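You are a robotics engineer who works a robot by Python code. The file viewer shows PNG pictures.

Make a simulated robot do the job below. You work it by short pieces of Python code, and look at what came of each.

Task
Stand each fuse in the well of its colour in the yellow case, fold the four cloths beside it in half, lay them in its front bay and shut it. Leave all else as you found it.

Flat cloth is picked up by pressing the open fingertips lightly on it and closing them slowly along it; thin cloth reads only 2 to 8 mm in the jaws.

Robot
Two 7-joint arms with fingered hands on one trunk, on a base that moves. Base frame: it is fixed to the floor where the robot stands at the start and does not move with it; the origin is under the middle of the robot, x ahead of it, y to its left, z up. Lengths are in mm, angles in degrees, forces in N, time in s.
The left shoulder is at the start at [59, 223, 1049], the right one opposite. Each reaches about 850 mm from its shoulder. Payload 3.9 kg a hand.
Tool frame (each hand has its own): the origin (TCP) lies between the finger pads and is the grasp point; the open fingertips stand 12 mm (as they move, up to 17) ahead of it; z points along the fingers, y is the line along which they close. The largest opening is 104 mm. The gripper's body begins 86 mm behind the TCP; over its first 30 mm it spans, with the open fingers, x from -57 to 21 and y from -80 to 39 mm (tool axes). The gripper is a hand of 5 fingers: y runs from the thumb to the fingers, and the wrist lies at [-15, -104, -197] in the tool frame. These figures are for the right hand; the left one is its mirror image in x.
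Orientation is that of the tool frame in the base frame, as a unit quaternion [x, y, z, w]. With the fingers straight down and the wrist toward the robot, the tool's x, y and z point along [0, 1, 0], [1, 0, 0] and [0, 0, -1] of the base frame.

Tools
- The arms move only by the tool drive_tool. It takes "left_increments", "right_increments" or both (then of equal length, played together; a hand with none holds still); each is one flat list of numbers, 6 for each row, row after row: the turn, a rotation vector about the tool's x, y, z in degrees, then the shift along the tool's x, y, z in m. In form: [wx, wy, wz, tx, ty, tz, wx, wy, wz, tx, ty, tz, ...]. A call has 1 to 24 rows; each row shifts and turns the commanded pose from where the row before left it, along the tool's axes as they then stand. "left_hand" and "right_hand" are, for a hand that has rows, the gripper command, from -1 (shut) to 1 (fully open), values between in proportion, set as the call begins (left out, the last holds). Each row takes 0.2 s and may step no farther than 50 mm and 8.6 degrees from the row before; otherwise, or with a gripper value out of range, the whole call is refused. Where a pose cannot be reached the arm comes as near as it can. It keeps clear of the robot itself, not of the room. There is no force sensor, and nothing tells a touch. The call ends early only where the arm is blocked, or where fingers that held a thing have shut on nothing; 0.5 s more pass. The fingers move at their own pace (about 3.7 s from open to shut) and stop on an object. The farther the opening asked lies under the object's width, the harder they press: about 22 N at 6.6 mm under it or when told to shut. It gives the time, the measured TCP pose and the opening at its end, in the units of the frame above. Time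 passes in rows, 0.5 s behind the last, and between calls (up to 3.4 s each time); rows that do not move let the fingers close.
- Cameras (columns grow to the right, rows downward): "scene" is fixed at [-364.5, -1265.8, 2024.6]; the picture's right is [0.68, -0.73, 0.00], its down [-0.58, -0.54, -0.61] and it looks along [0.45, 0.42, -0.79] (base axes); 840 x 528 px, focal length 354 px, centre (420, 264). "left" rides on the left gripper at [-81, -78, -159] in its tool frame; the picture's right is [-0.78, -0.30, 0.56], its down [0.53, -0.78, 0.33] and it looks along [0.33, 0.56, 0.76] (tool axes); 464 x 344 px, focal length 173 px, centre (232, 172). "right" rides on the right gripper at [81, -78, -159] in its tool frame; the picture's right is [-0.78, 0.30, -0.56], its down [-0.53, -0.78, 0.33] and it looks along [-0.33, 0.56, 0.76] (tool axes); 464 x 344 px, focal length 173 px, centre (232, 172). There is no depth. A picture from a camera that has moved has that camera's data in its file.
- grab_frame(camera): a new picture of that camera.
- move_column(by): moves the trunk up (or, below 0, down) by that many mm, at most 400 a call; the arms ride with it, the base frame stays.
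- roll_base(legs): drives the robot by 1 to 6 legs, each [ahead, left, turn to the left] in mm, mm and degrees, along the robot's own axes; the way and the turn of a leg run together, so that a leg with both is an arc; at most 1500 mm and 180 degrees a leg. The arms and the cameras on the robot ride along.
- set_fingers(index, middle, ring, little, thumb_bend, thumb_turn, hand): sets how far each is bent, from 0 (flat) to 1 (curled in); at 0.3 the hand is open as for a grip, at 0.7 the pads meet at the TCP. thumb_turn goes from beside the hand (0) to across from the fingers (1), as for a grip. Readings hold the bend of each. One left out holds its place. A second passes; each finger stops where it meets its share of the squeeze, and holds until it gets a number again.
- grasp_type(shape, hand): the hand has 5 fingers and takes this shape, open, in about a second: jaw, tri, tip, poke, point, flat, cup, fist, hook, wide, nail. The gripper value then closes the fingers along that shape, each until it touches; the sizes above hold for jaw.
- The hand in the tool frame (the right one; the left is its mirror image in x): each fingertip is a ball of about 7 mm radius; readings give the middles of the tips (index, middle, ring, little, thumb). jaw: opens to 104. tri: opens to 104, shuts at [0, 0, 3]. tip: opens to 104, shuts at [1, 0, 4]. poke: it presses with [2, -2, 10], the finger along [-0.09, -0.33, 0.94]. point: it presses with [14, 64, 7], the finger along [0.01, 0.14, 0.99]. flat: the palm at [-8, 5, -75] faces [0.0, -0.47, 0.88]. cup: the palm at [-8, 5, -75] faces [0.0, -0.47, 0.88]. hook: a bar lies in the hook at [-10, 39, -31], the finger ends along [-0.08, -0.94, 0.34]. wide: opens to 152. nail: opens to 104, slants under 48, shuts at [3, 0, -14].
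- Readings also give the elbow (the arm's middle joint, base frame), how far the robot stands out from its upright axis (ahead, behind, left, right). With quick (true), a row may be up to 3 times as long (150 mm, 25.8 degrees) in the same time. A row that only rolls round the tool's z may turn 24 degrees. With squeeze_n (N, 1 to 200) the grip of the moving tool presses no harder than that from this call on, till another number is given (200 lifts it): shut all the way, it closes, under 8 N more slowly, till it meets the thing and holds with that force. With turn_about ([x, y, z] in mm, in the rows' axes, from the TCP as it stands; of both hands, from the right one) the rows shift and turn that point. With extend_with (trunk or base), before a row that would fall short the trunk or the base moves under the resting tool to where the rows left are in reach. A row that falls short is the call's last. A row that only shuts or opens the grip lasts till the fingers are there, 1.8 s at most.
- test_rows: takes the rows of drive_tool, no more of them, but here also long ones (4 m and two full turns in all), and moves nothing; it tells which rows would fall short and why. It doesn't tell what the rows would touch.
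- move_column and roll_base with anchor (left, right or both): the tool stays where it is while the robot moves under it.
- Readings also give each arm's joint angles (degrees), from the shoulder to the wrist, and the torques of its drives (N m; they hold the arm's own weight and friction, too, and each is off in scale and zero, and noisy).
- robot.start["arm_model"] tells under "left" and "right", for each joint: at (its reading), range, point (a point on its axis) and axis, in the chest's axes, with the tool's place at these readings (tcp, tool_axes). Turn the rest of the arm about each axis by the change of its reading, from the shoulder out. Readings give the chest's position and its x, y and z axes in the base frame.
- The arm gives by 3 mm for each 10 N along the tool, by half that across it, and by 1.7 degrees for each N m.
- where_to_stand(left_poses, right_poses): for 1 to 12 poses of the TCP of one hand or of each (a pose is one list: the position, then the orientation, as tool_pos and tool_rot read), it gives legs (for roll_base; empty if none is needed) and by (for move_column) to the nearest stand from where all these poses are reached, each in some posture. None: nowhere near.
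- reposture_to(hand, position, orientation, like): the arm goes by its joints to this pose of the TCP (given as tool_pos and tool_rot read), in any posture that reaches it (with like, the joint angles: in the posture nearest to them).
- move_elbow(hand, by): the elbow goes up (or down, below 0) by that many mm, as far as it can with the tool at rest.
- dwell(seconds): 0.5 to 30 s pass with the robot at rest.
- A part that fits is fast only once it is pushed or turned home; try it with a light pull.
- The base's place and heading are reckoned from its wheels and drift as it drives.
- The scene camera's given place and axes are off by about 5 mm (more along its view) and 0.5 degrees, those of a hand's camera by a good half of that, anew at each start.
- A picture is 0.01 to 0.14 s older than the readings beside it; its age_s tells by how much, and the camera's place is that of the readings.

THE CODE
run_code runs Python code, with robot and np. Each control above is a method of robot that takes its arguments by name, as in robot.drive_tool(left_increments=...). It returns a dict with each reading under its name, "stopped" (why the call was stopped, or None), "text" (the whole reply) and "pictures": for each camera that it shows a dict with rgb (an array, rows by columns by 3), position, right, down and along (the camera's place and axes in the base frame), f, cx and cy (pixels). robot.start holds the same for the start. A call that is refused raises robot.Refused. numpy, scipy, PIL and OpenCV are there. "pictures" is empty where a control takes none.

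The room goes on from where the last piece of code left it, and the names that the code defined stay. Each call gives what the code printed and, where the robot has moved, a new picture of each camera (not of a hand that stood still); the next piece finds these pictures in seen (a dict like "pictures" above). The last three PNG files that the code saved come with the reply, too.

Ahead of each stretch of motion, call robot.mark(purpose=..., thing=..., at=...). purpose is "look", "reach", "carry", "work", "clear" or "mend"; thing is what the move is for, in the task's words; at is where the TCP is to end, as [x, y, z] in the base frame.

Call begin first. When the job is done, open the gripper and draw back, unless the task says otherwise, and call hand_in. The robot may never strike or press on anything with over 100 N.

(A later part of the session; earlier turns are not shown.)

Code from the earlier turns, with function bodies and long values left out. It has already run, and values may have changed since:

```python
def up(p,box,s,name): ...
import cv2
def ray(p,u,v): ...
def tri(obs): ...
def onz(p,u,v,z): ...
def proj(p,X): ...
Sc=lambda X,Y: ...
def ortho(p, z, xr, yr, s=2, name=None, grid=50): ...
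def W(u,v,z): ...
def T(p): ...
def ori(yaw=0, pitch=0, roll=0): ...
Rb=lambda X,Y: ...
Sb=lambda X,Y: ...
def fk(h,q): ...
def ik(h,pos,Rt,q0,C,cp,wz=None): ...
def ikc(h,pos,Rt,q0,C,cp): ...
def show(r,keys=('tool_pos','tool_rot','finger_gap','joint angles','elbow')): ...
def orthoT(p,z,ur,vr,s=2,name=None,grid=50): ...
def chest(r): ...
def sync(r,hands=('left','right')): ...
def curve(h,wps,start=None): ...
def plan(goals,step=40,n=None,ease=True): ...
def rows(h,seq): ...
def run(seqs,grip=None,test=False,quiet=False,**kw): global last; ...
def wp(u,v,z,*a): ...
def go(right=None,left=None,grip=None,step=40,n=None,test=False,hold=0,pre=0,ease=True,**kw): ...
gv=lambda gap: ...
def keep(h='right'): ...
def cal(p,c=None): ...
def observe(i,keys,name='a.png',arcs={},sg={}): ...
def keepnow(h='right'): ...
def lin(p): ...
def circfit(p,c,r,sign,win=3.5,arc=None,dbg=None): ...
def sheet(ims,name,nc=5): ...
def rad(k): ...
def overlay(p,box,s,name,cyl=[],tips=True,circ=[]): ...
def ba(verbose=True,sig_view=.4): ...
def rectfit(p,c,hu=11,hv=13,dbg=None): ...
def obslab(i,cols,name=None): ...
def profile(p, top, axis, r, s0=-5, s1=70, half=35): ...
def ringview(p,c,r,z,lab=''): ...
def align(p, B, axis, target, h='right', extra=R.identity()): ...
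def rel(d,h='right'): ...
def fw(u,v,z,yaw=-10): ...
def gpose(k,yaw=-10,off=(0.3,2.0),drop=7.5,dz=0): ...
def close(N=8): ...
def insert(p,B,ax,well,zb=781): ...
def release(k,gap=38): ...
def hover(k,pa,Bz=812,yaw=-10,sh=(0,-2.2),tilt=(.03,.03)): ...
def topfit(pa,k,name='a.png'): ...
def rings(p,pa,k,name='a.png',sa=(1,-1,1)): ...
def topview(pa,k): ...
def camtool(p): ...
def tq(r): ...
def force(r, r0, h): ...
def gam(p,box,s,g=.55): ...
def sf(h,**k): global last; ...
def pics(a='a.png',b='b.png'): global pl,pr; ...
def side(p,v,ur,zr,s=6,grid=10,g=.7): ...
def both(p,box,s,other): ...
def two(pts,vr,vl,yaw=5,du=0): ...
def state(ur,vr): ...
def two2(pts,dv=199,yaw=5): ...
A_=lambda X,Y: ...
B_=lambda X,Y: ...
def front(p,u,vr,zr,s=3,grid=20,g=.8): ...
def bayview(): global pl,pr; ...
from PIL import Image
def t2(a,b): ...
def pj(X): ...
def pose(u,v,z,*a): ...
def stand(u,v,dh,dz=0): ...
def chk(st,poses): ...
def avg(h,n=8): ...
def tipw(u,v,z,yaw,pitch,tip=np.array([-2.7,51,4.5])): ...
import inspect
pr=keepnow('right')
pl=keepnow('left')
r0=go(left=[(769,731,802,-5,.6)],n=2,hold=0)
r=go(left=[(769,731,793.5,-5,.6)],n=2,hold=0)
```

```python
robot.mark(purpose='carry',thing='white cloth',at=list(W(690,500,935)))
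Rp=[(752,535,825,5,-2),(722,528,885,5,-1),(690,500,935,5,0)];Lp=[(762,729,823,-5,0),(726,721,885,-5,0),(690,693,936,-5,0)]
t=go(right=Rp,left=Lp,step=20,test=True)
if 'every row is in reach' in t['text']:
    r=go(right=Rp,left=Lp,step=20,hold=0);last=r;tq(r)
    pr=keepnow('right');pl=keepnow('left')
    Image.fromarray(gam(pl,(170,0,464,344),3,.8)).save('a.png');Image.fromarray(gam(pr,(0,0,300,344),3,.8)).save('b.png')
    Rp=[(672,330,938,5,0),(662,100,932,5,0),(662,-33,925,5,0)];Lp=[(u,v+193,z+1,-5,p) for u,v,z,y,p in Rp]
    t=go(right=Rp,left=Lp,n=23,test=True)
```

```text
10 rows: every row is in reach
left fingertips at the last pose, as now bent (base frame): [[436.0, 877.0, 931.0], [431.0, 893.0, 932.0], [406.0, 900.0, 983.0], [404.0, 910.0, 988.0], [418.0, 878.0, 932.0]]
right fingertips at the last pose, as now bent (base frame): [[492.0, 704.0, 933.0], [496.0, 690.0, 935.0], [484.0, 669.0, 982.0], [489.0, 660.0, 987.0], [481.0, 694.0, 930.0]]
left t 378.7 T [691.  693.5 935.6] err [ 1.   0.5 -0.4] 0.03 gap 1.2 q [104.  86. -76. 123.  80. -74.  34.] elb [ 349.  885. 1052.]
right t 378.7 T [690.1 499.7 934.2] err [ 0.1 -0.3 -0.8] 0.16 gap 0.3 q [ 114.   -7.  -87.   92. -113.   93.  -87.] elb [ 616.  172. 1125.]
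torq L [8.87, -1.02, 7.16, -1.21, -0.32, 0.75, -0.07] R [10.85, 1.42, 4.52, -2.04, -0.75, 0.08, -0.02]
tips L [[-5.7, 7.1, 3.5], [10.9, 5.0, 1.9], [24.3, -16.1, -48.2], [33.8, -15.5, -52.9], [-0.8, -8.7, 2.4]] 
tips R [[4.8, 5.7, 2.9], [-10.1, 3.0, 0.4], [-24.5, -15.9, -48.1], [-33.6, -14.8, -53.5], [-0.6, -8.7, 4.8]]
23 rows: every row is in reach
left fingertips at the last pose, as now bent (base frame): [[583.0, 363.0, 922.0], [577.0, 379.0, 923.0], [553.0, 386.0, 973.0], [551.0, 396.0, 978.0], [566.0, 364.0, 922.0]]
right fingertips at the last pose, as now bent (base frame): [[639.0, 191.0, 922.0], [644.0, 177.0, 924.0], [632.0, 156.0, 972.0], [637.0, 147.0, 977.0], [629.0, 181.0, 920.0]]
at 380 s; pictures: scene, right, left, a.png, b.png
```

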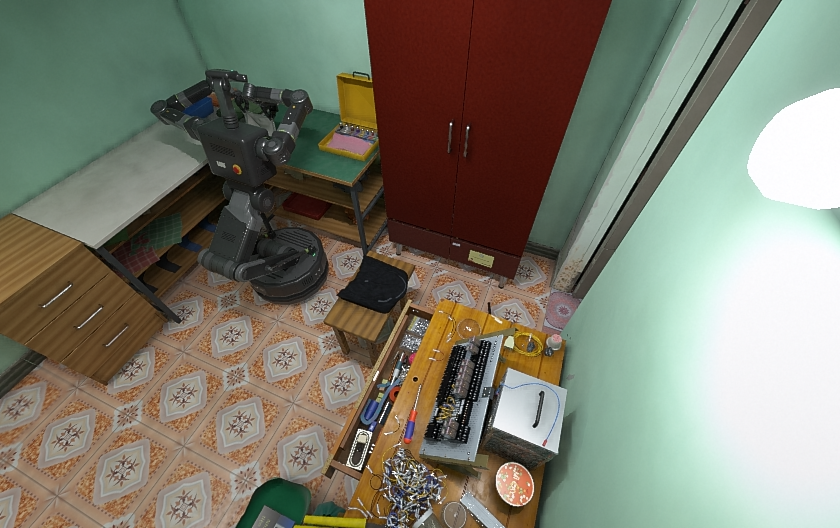

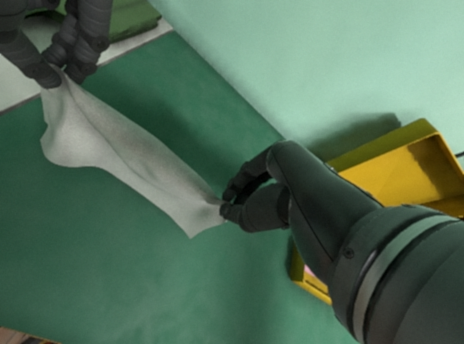

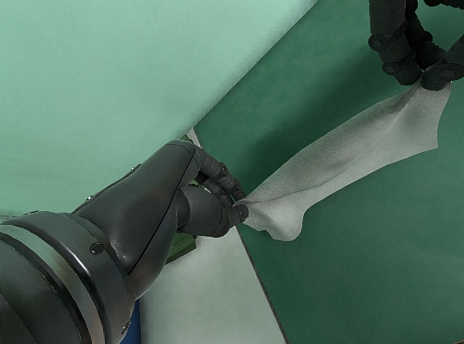

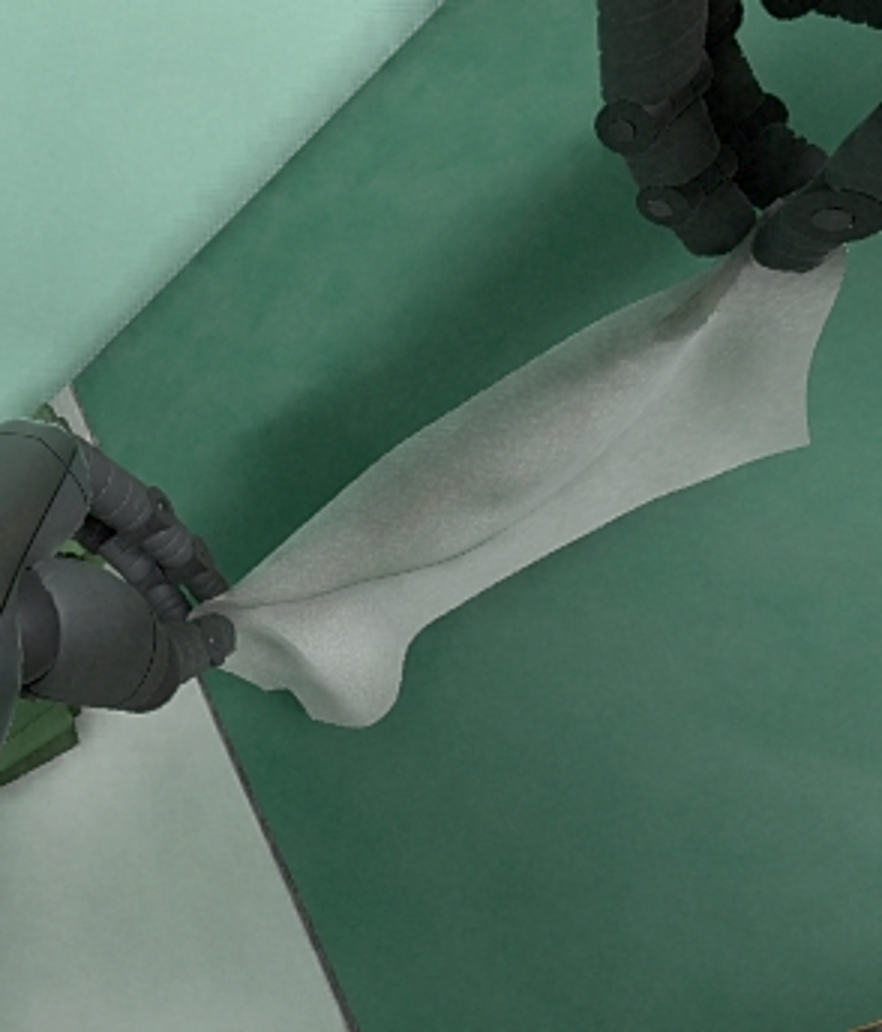

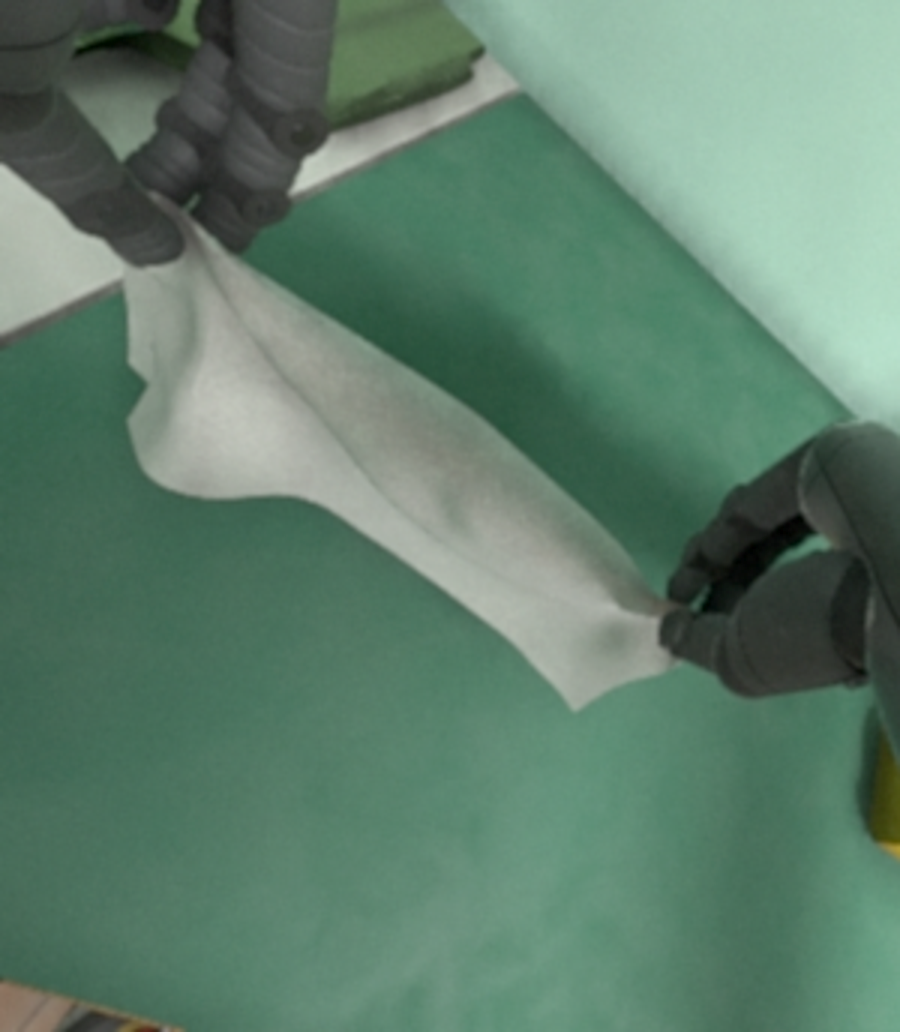

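```python
L=cal(pl);Rr=cal(pr)
print('near-left',t2((170+313/3,720/3),(128/3,423/3)))
print('far-left',t2((170+265/3,689/3),(128/3,362/3)))
print('near-right',t2((170+809/3,444/3),(577/3,711/3)))
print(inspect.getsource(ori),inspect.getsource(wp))
Image.fromarray(gam(avg('left'),(200,170,320,260),9,.7)).save('a.png');Image.fromarray(gam(avg('right'),(10,40,150,190),7,.7)).save('b.png')
```

```text
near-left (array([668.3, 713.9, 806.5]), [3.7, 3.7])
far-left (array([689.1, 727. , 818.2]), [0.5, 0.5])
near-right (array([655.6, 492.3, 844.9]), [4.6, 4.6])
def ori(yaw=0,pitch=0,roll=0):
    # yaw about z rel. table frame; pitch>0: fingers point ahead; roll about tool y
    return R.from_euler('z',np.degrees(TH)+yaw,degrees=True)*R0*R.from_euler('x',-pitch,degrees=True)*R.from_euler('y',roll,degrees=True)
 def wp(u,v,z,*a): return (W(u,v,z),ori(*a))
at 381 s; pictures: a.png, b.png
```

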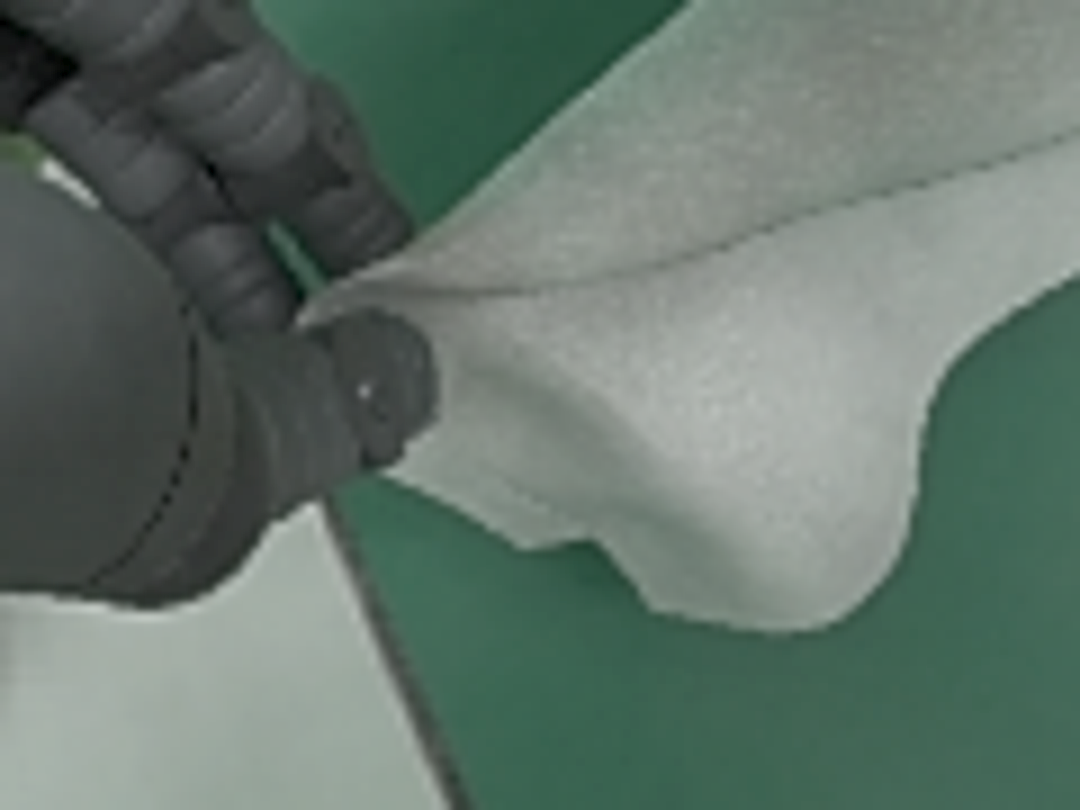

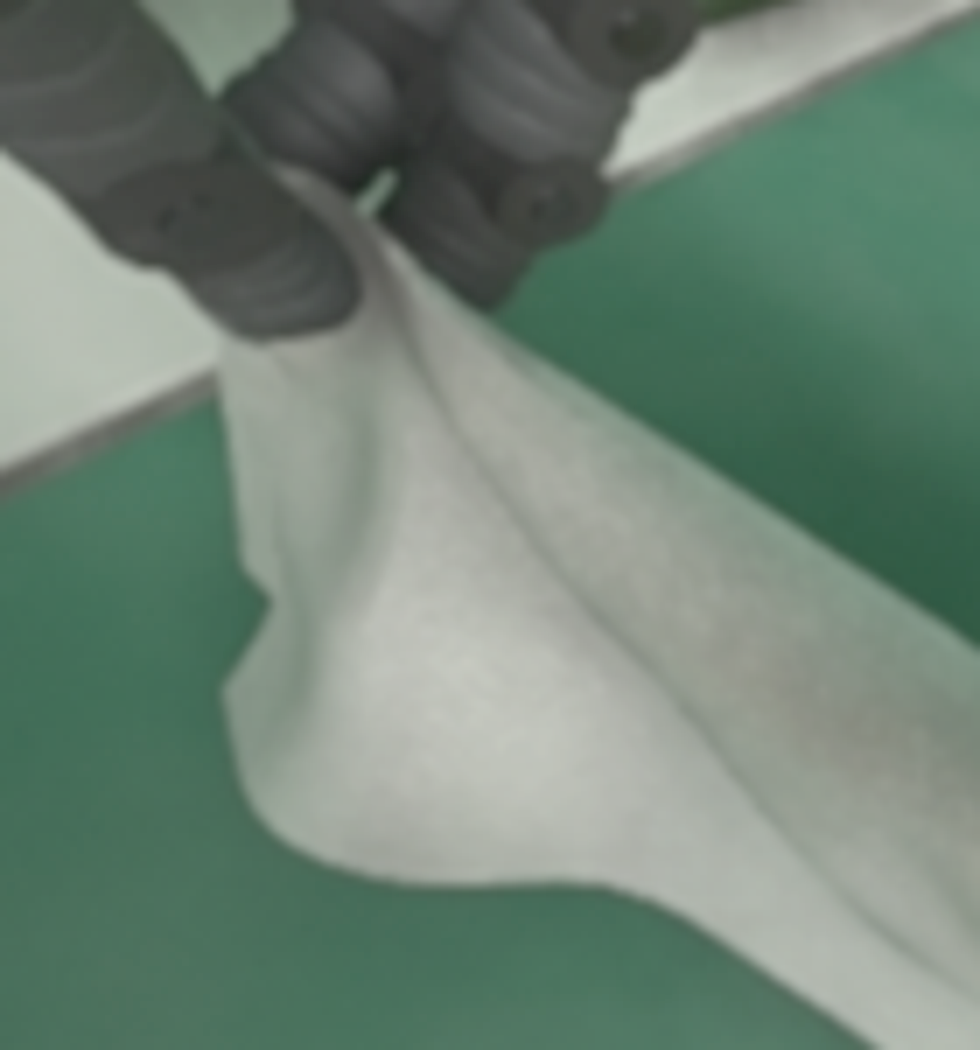

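```python
pr=keepnow('right');pl=keepnow('left');L=cal(pl);Rr=cal(pr)
Image.fromarray(gam(pl,(170,0,464,344),3,.8)).save('a.png');Image.fromarray(gam(pr,(0,0,300,344),3,.8)).save('b.png')
print('near-left',t2((200+652/9,170+608/9),(10+224/7,40+685/7)))
print('far-left',t2((200+522/9,170+549/9),(10+243/7,40+565/7)))
```

```text
near-left (array([669.6, 711.7, 816.9]), [2.5, 2.5])
far-left (array([694.2, 735.3, 800.8]), [2.0, 2.0])
at 381 s; pictures: a.png, b.png
```

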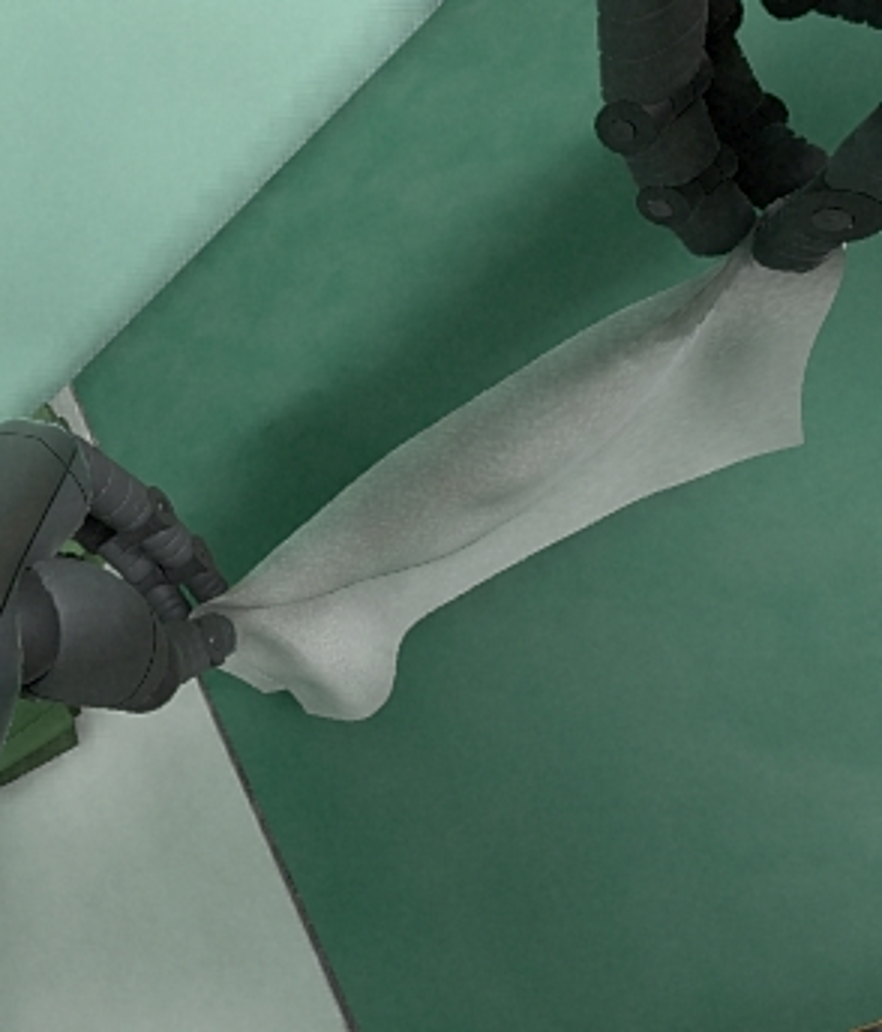

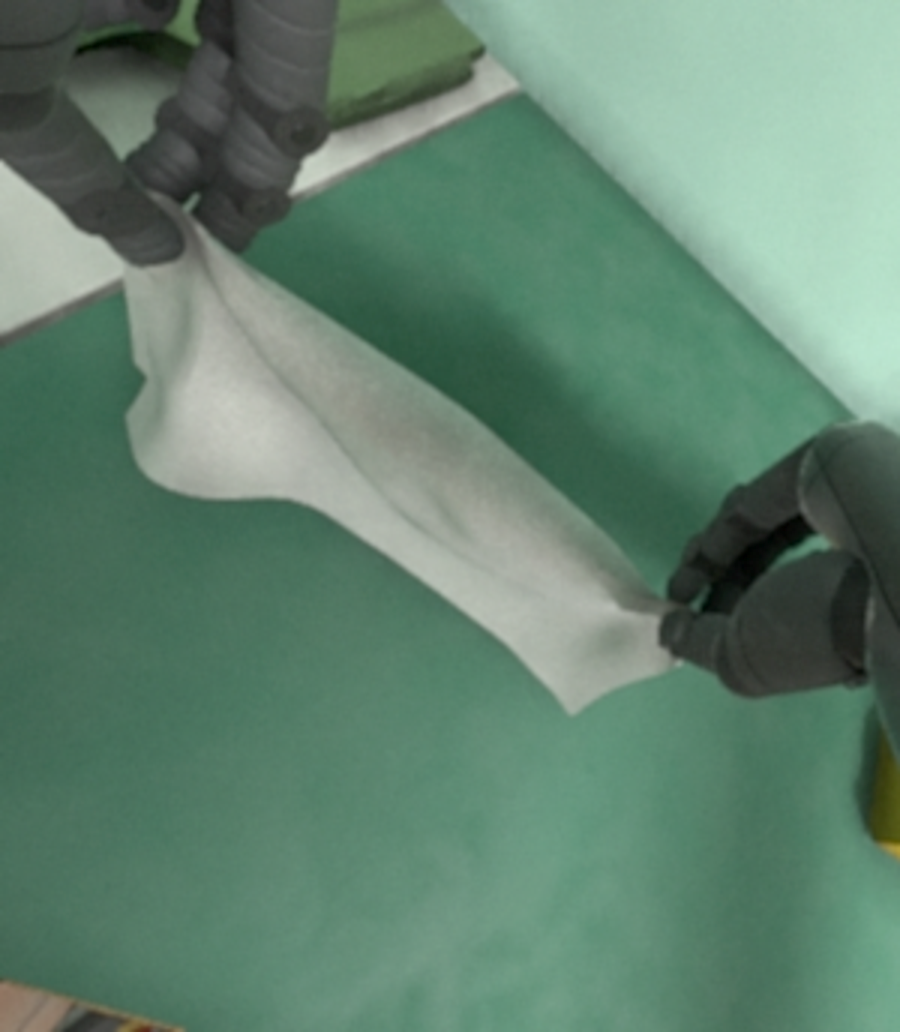

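```python
robot.mark(purpose='carry',thing='white cloth',at=list(W(662,-33,920)))
Rp=[(672,330,938,6,0),(662,100,932,7,0),(662,-33,920,8,0)];Lp=[(u,v+194,z+1,-5,p) for u,v,z,y,p in Rp]
r=go(right=Rp,left=Lp,n=23,hold=1);last=r;tq(r)
bayview()
```

```text
left t 386.4 T [662.7 161.6 920.2] err [ 0.7  0.6 -0.8] 0.03 gap 1.1 q [115.  -9. -89.  95.  68. -94.  99.] elb [ 614.  487. 1126.]
right t 386.4 T [662.1 -33.1 919.3] err [ 0.1 -0.1 -0.7] 0.13 gap 0.3 q [ 109.   92.  -83.  127.  -98.   70. -151.] elb [ 309. -215. 1048.]
torq L [14.66, 1.6, 7.14, -1.73, -0.74, 0.03, -0.06] R [4.46, -2.39, 4.21, -1.54, -0.35, -0.42, -0.05]
tips L [[-5.7, 7.1, 3.5], [10.9, 5.0, 1.9], [24.3, -16.1, -48.2], [33.8, -15.5, -52.9], [-0.8, -8.7, 2.4]] 
tips R [[4.8, 5.7, 2.9], [-10.1, 3.0, 0.4], [-24.5, -15.9, -48.1], [-33.6, -14.8, -53.5], [-0.6, -8.7, 4.8]]
at 387 s; pictures: scene, right, left, a.png, b.png, c.png
```

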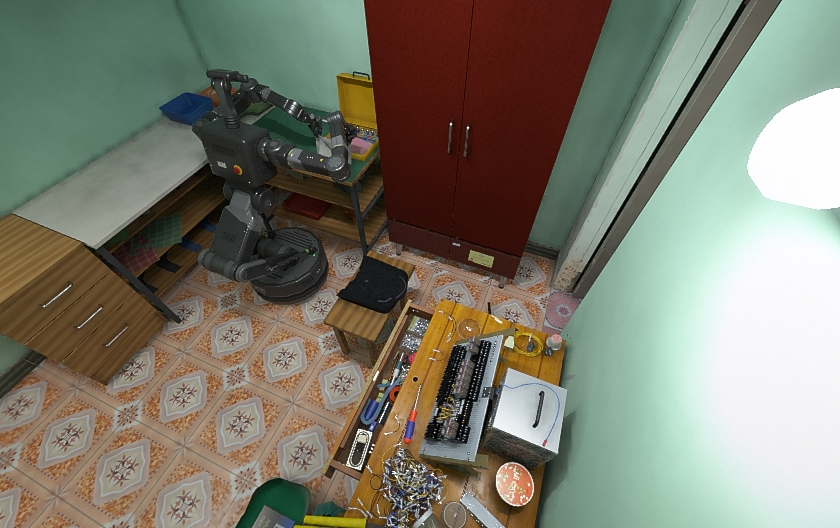

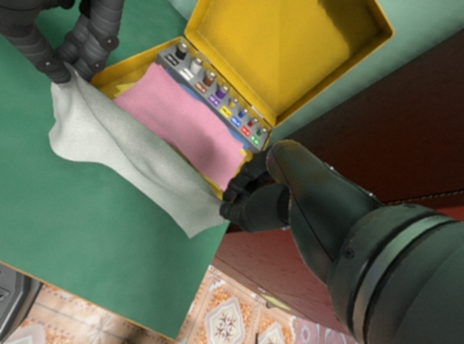

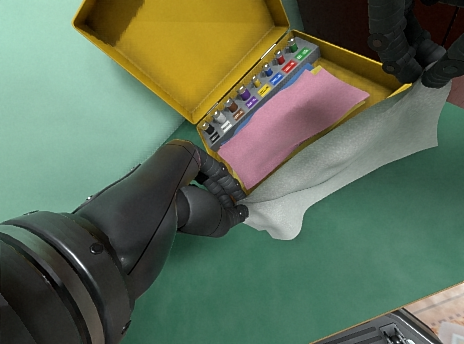

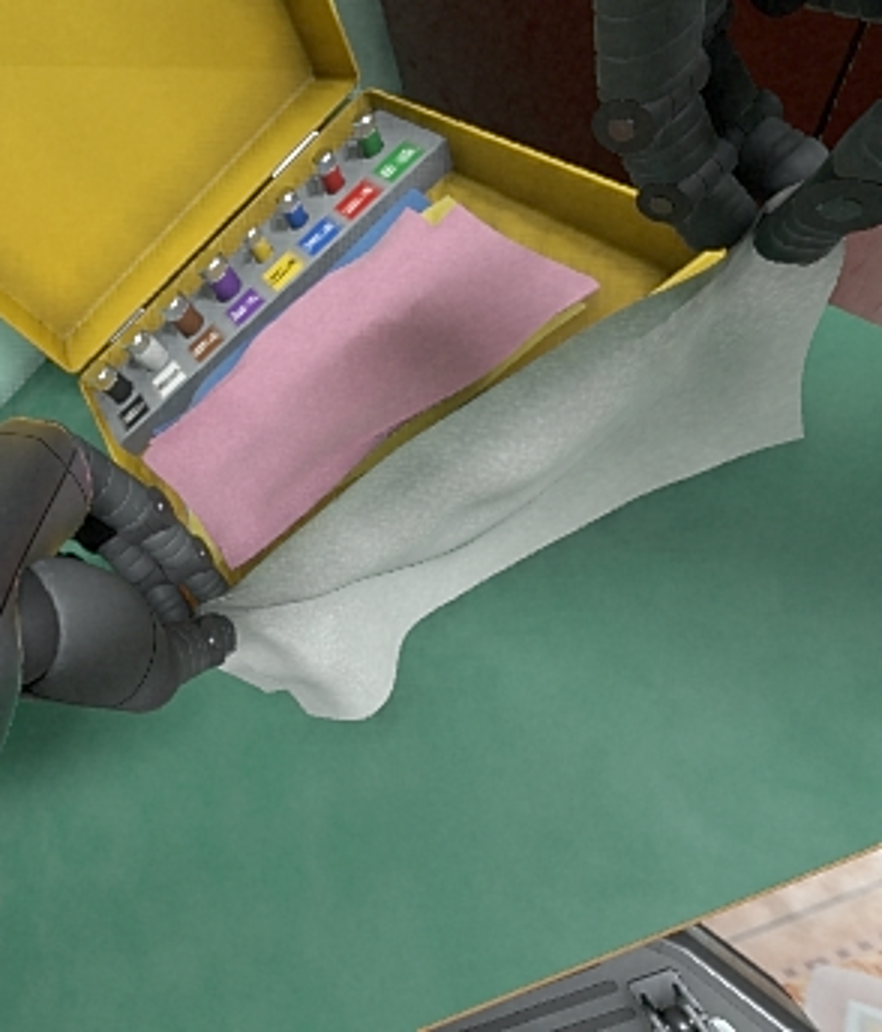

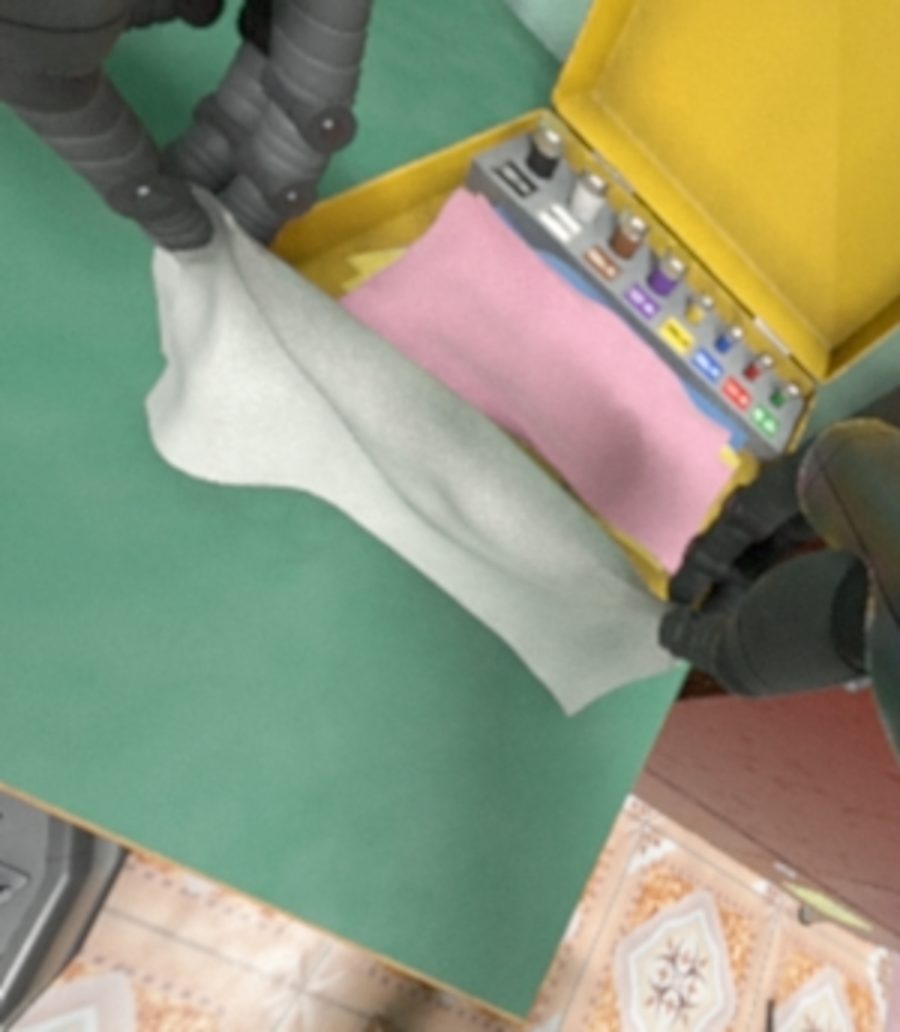

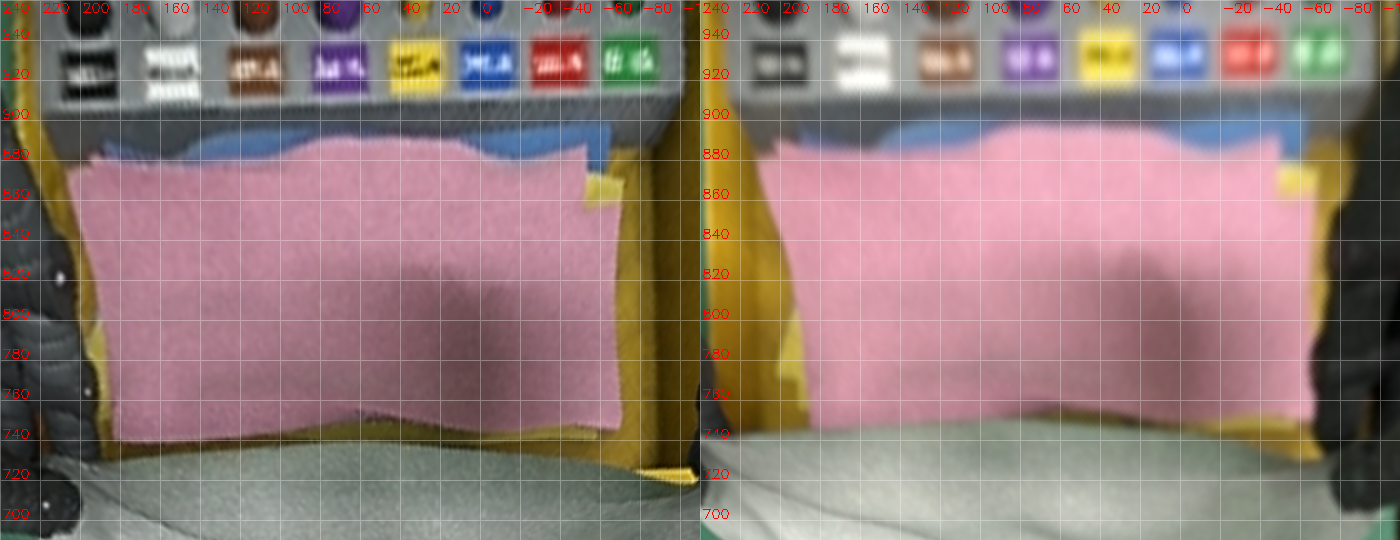

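```python
pts=[(712,903,0),(760,897,0),(793,886,-1),(823,861,-3),(846,837,-6)]
Rp=[(u,-35,z,8,p) for u,z,p in pts];Lp=[(u+1,161.5,z+2,-5,p) for u,z,p in pts]
t=go(right=Rp,left=Lp,step=16,test=True)
if 'every row is in reach' in t['text']:
    robot.mark(purpose='carry',thing='white cloth',at=list(W(846,-35,837)))
    r=go(right=Rp,left=Lp,step=16,hold=1);last=r;tq(r)
    bayview()
```

```text
15 rows: every row is in reach
left fingertips at the last pose, as now bent (base frame): [[757.0, 425.0, 835.0], [751.0, 441.0, 836.0], [733.0, 450.0, 888.0], [732.0, 460.0, 893.0], [740.0, 426.0, 837.0]]
right fingertips at the last pose, as now bent (base frame): [[814.0, 250.0, 834.0], [819.0, 235.0, 836.0], [813.0, 217.0, 886.0], [819.0, 208.0, 891.0], [803.0, 239.0, 834.0]]
left t 390.2 T [848.6 162.5 838.2] err [ 1.6  1.  -0.8] 0.51 gap 1.1 q [102. -16. -94.  49.  67. -73.  64.] elb [ 614.  451. 1056.]
right t 390.2 T [846.5 -34.2 836.1] err [ 0.5  0.8 -0.9] 0.29 gap 0.3 q [ 101.   61.  -92.   85.  -99.   60. -161.] elb [ 480. -164. 1048.]
torq L [18.56, 0.14, 5.0, -0.8, -0.64, 0.56, -0.03] R [10.18, 0.06, 4.94, -0.73, -0.17, -0.49, 0.0]
tips L [[-5.7, 7.1, 3.5], [10.9, 5.0, 1.9], [24.3, -16.1, -48.2], [33.8, -15.5, -52.9], [-0.8, -8.7, 2.4]] 
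tips R [[4.8, 5.7, 2.9], [-10.1, 3.0, 0.4], [-24.5, -15.9, -48.1], [-33.6, -14.8, -53.5], [-0.6, -8.7, 4.8]]
at 390 s; pictures: scene, right, left, a.png, b.png, c.png
```

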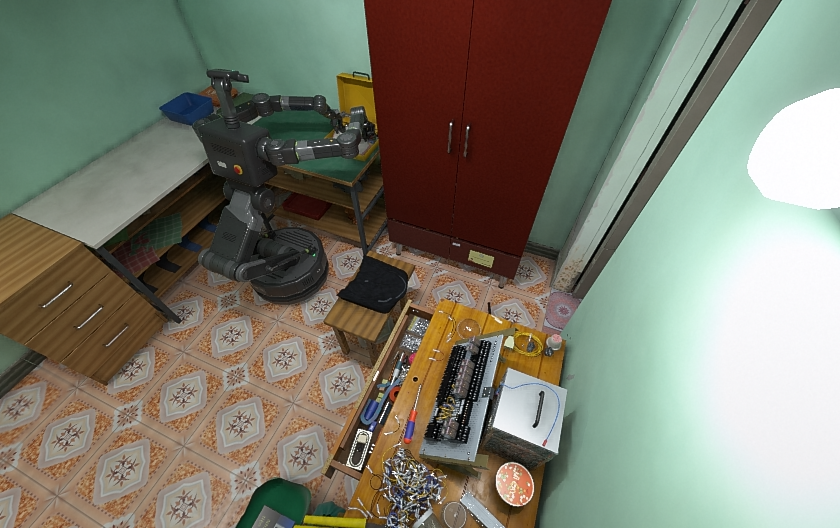

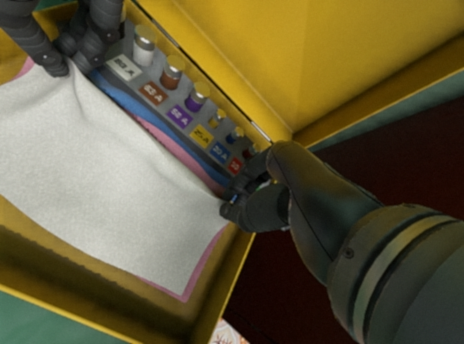

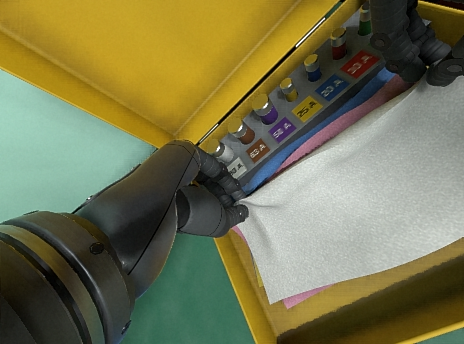

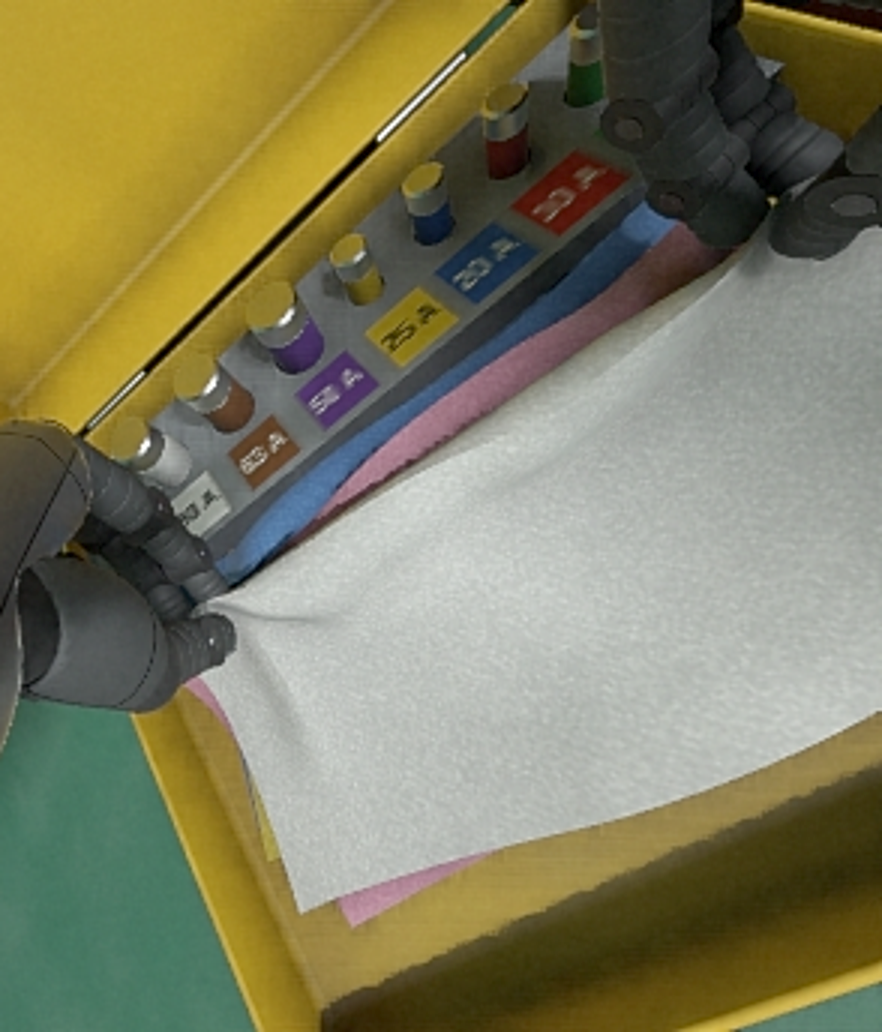

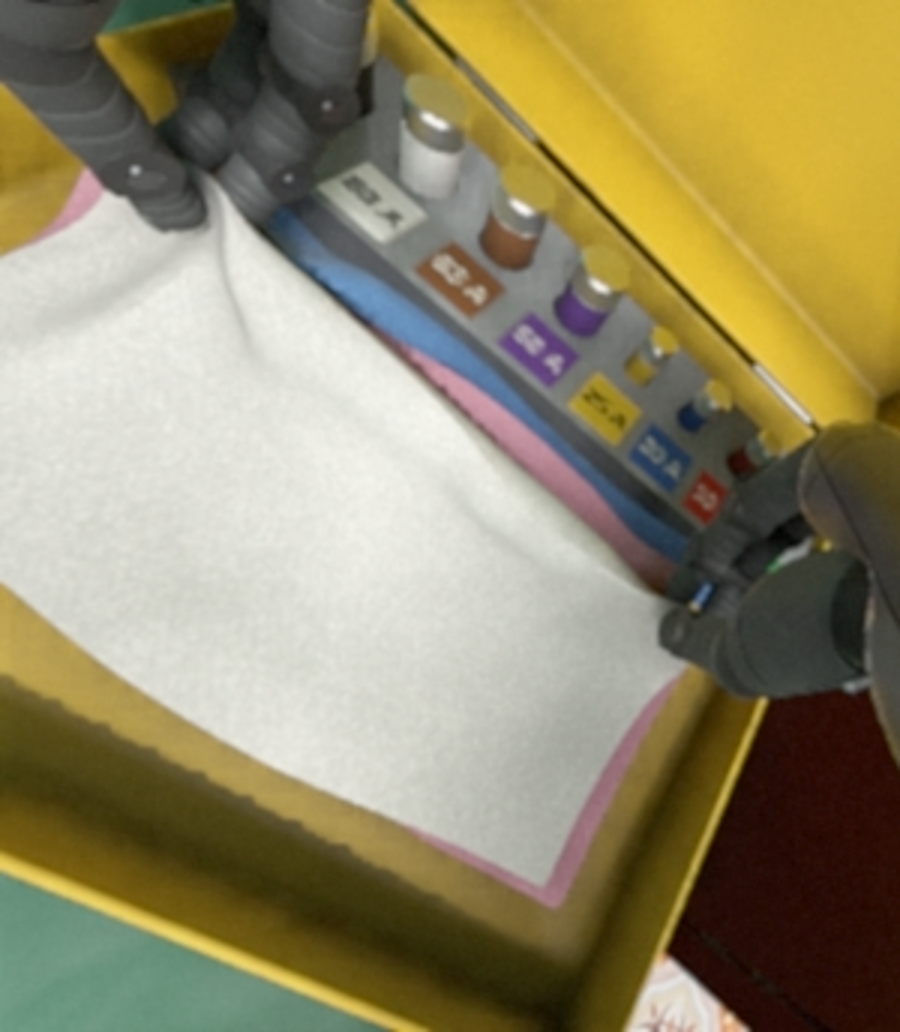

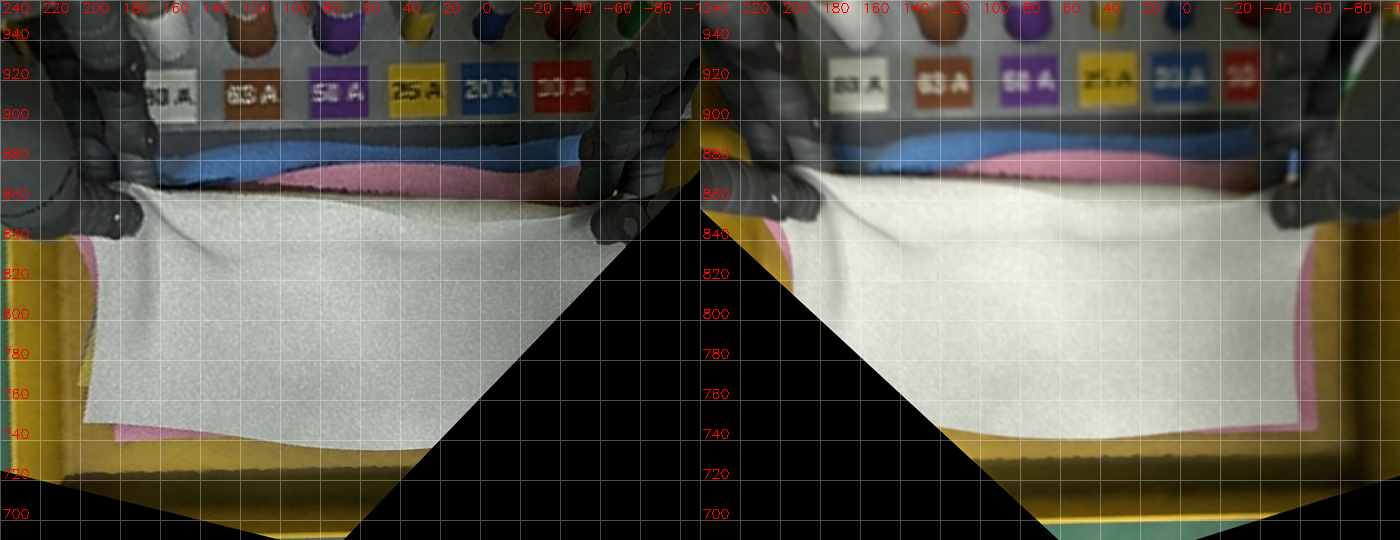

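```python
pa=avg('right');pb=avg('left')
def enh(p,box,s,lo=60,hi=235):
    im=p['rgb'][box[1]:box[3],box[0]:box[2]].astype(np.float32)
    im=cv2.resize(im,None,fx=s,fy=s,interpolation=cv2.INTER_CUBIC)
    bl=cv2.GaussianBlur(im,(0,0),s*2.5);im=im+1.5*(im-bl)
    return np.clip(im,0,255).astype(np.uint8)
Image.fromarray(enh(pb,(220,200,330,320),9)).save('a.png');Image.fromarray(enh(pa,(130,195,250,315),9)).save('b.png');Image.fromarray(enh(pa,(0,30,110,130),9)).save('c.png')
```

```text
at 390 s; pictures: a.png, b.png, c.png
```

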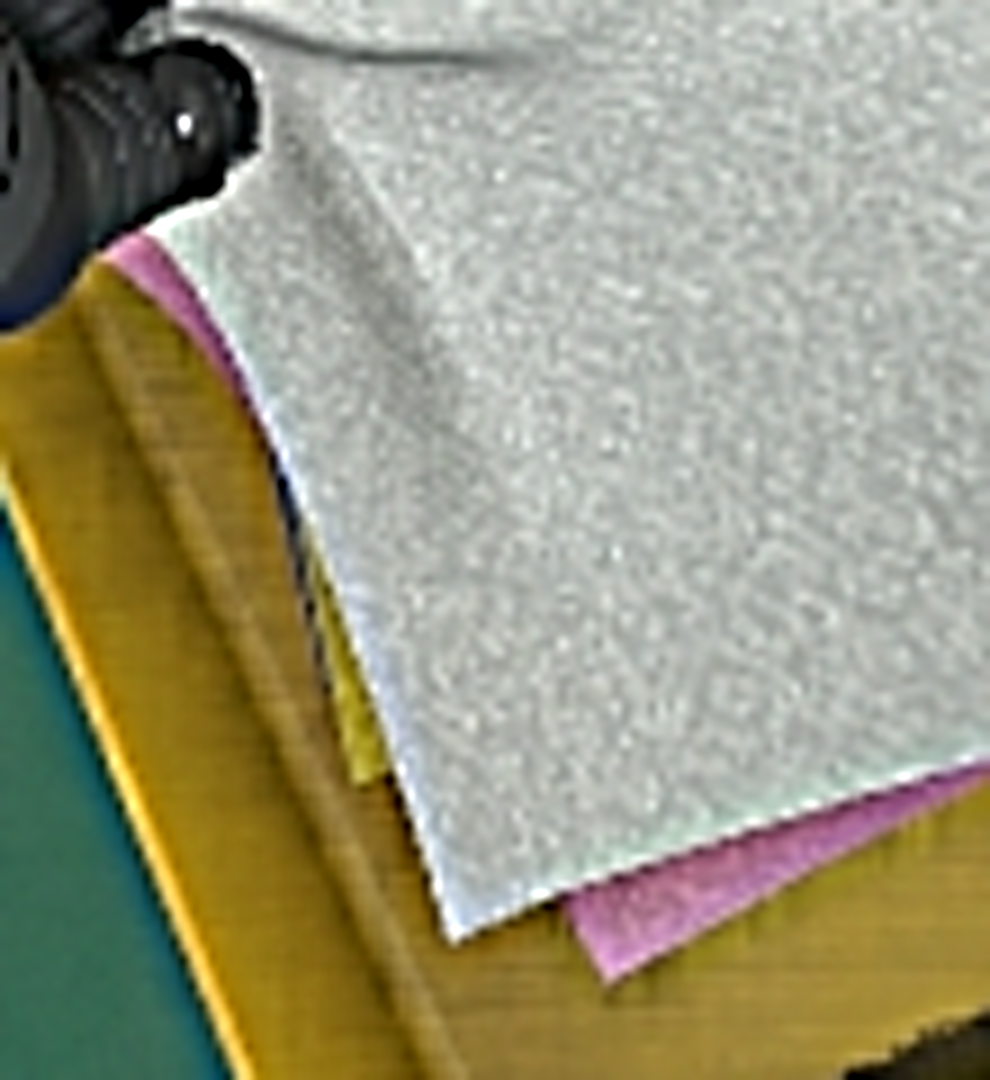

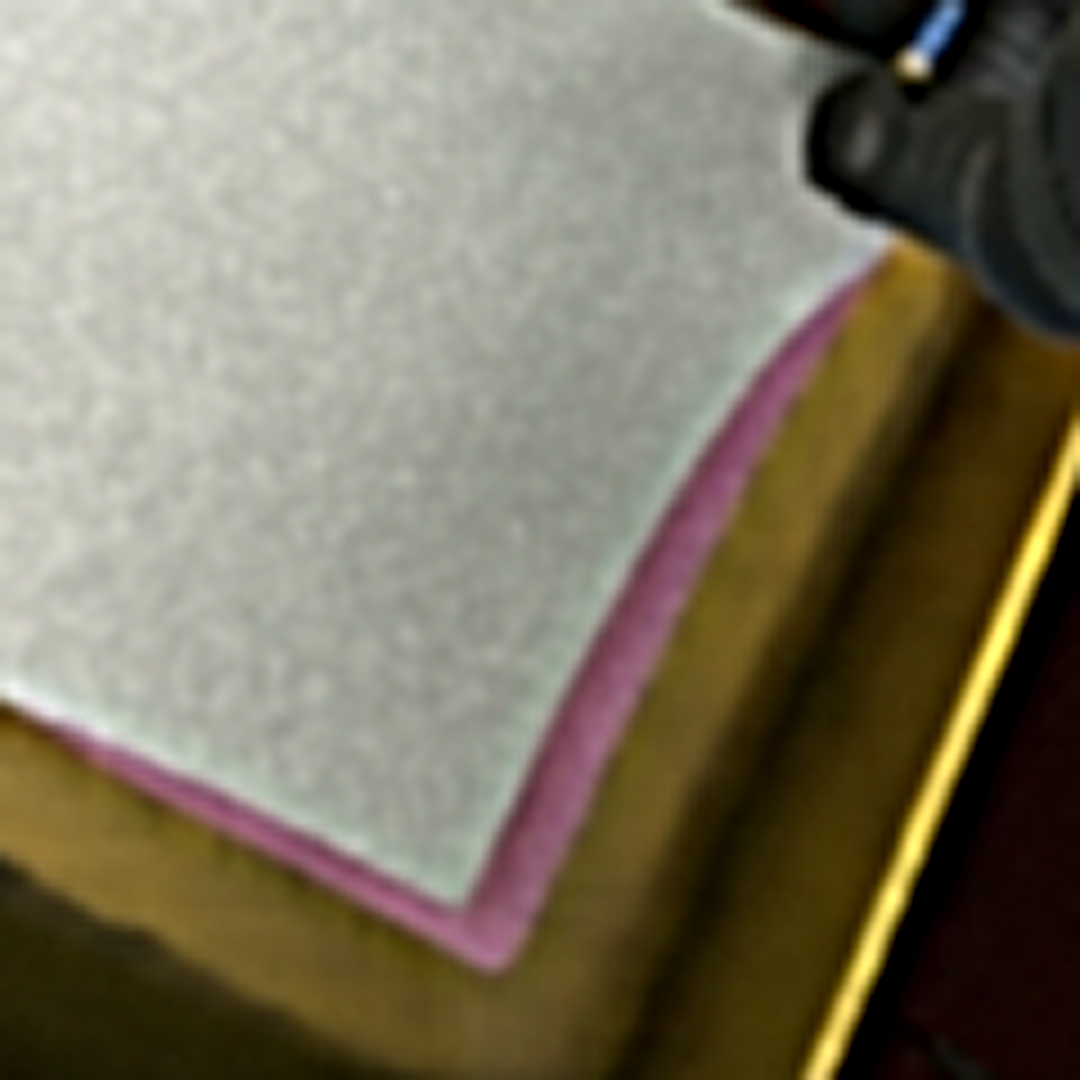

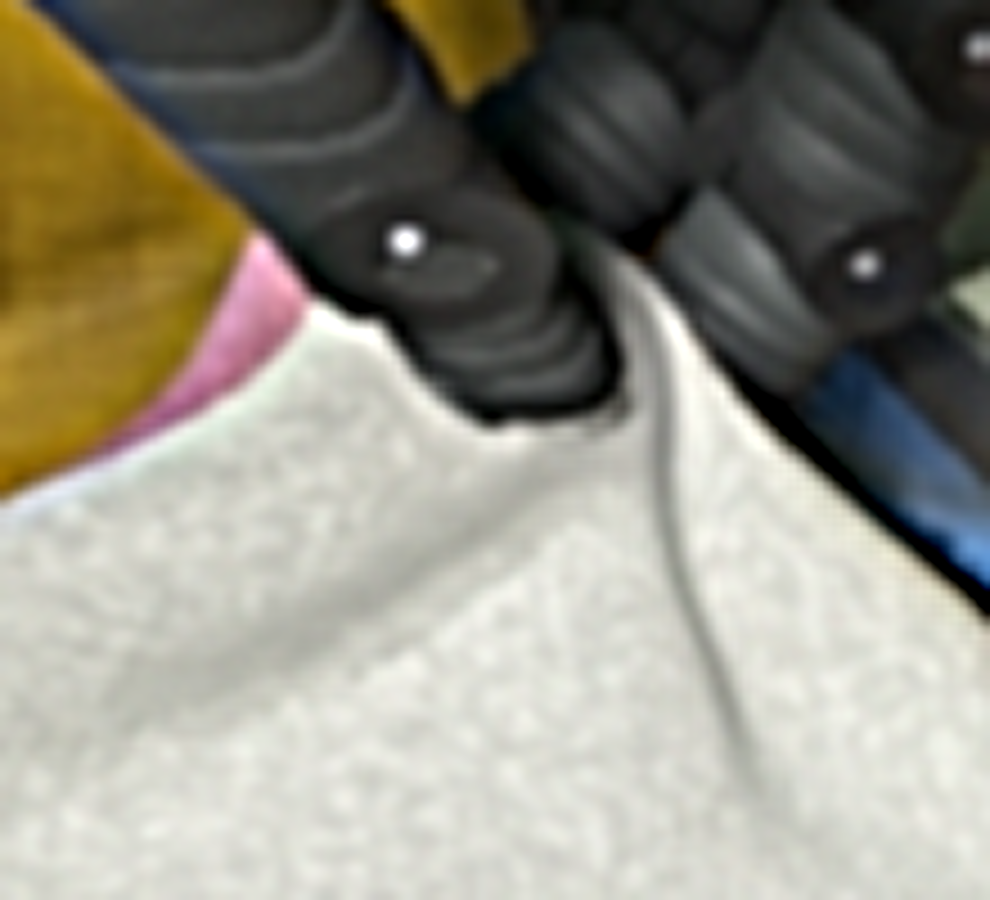

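```python
r=go(right=[(853,-35,828,8,-7)],left=[(852,161.5,835,-5,-7)],n=2,hold=0);last=r
robot.mark(purpose='clear',thing='white cloth',at=list(W(835,-35,895)))
sf('left',index=.62,middle=.62,thumb_bend=.64);sf('right',index=.62,middle=.62,thumb_bend=.64)
r=go(right=[(853,-35,850,8,-6),(835,-35,895,8,-3)],left=[(852,161.5,857,-5,-6),(835,165,897,-5,-3)],step=25,hold=0);last=r
bayview()
```

```text
left t 391.3 T [853.5 161.8 834.8] err [ 1.5  0.3 -0.2] 0.42 gap 1.1 q [102. -17. -93.  45.  68. -72.  62.] elb [ 612.  445. 1052.]
right t 391.3 T [853.  -34.4 826.9] err [-0.   0.6 -1.1] 0.19 gap 0.3 q [ 100.   59.  -92.   82.  -98.   60. -162.] elb [ 487. -158. 1045.]
left 392.4 None [0.62, 0.62, 0.92, 0.92, 0.65, 1.0] [[-5.6, 16.5, 3.9], [11.0, 17.9, 4.0], [24.3, -16.1, -48.2], [33.8, -15.5, -52.9], [-0.2, -15.7, 2.9]] 18.3
right 393.3 None [0.62, 0.62, 0.92, 0.92, 0.66, 1.0] [[6.1, 16.2, 4.0], [-10.7, 16.8, 4.4], [-24.5, -15.9, -48.1], [-33.6, -14.8, -53.5], [0.0, -14.7, 4.4]] 17.8
left t 394.6 T [836.5 166.  896.6] err [ 1.5  1.  -0.4] 0.2 gap 18.3 q [108. -12. -92.  57.  68. -77.  68.] elb [ 616.  468. 1091.]
right t 394.6 T [834.9 -34.7 893.7] err [-0.1  0.3 -1.3] 0.23 gap 18.0 q [ 107.   64.  -90.   90.  -98.   64. -160.] elb [ 462. -173. 1065.]
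at 395 s; pictures: scene, right, left, a.png, b.png, c.png
```

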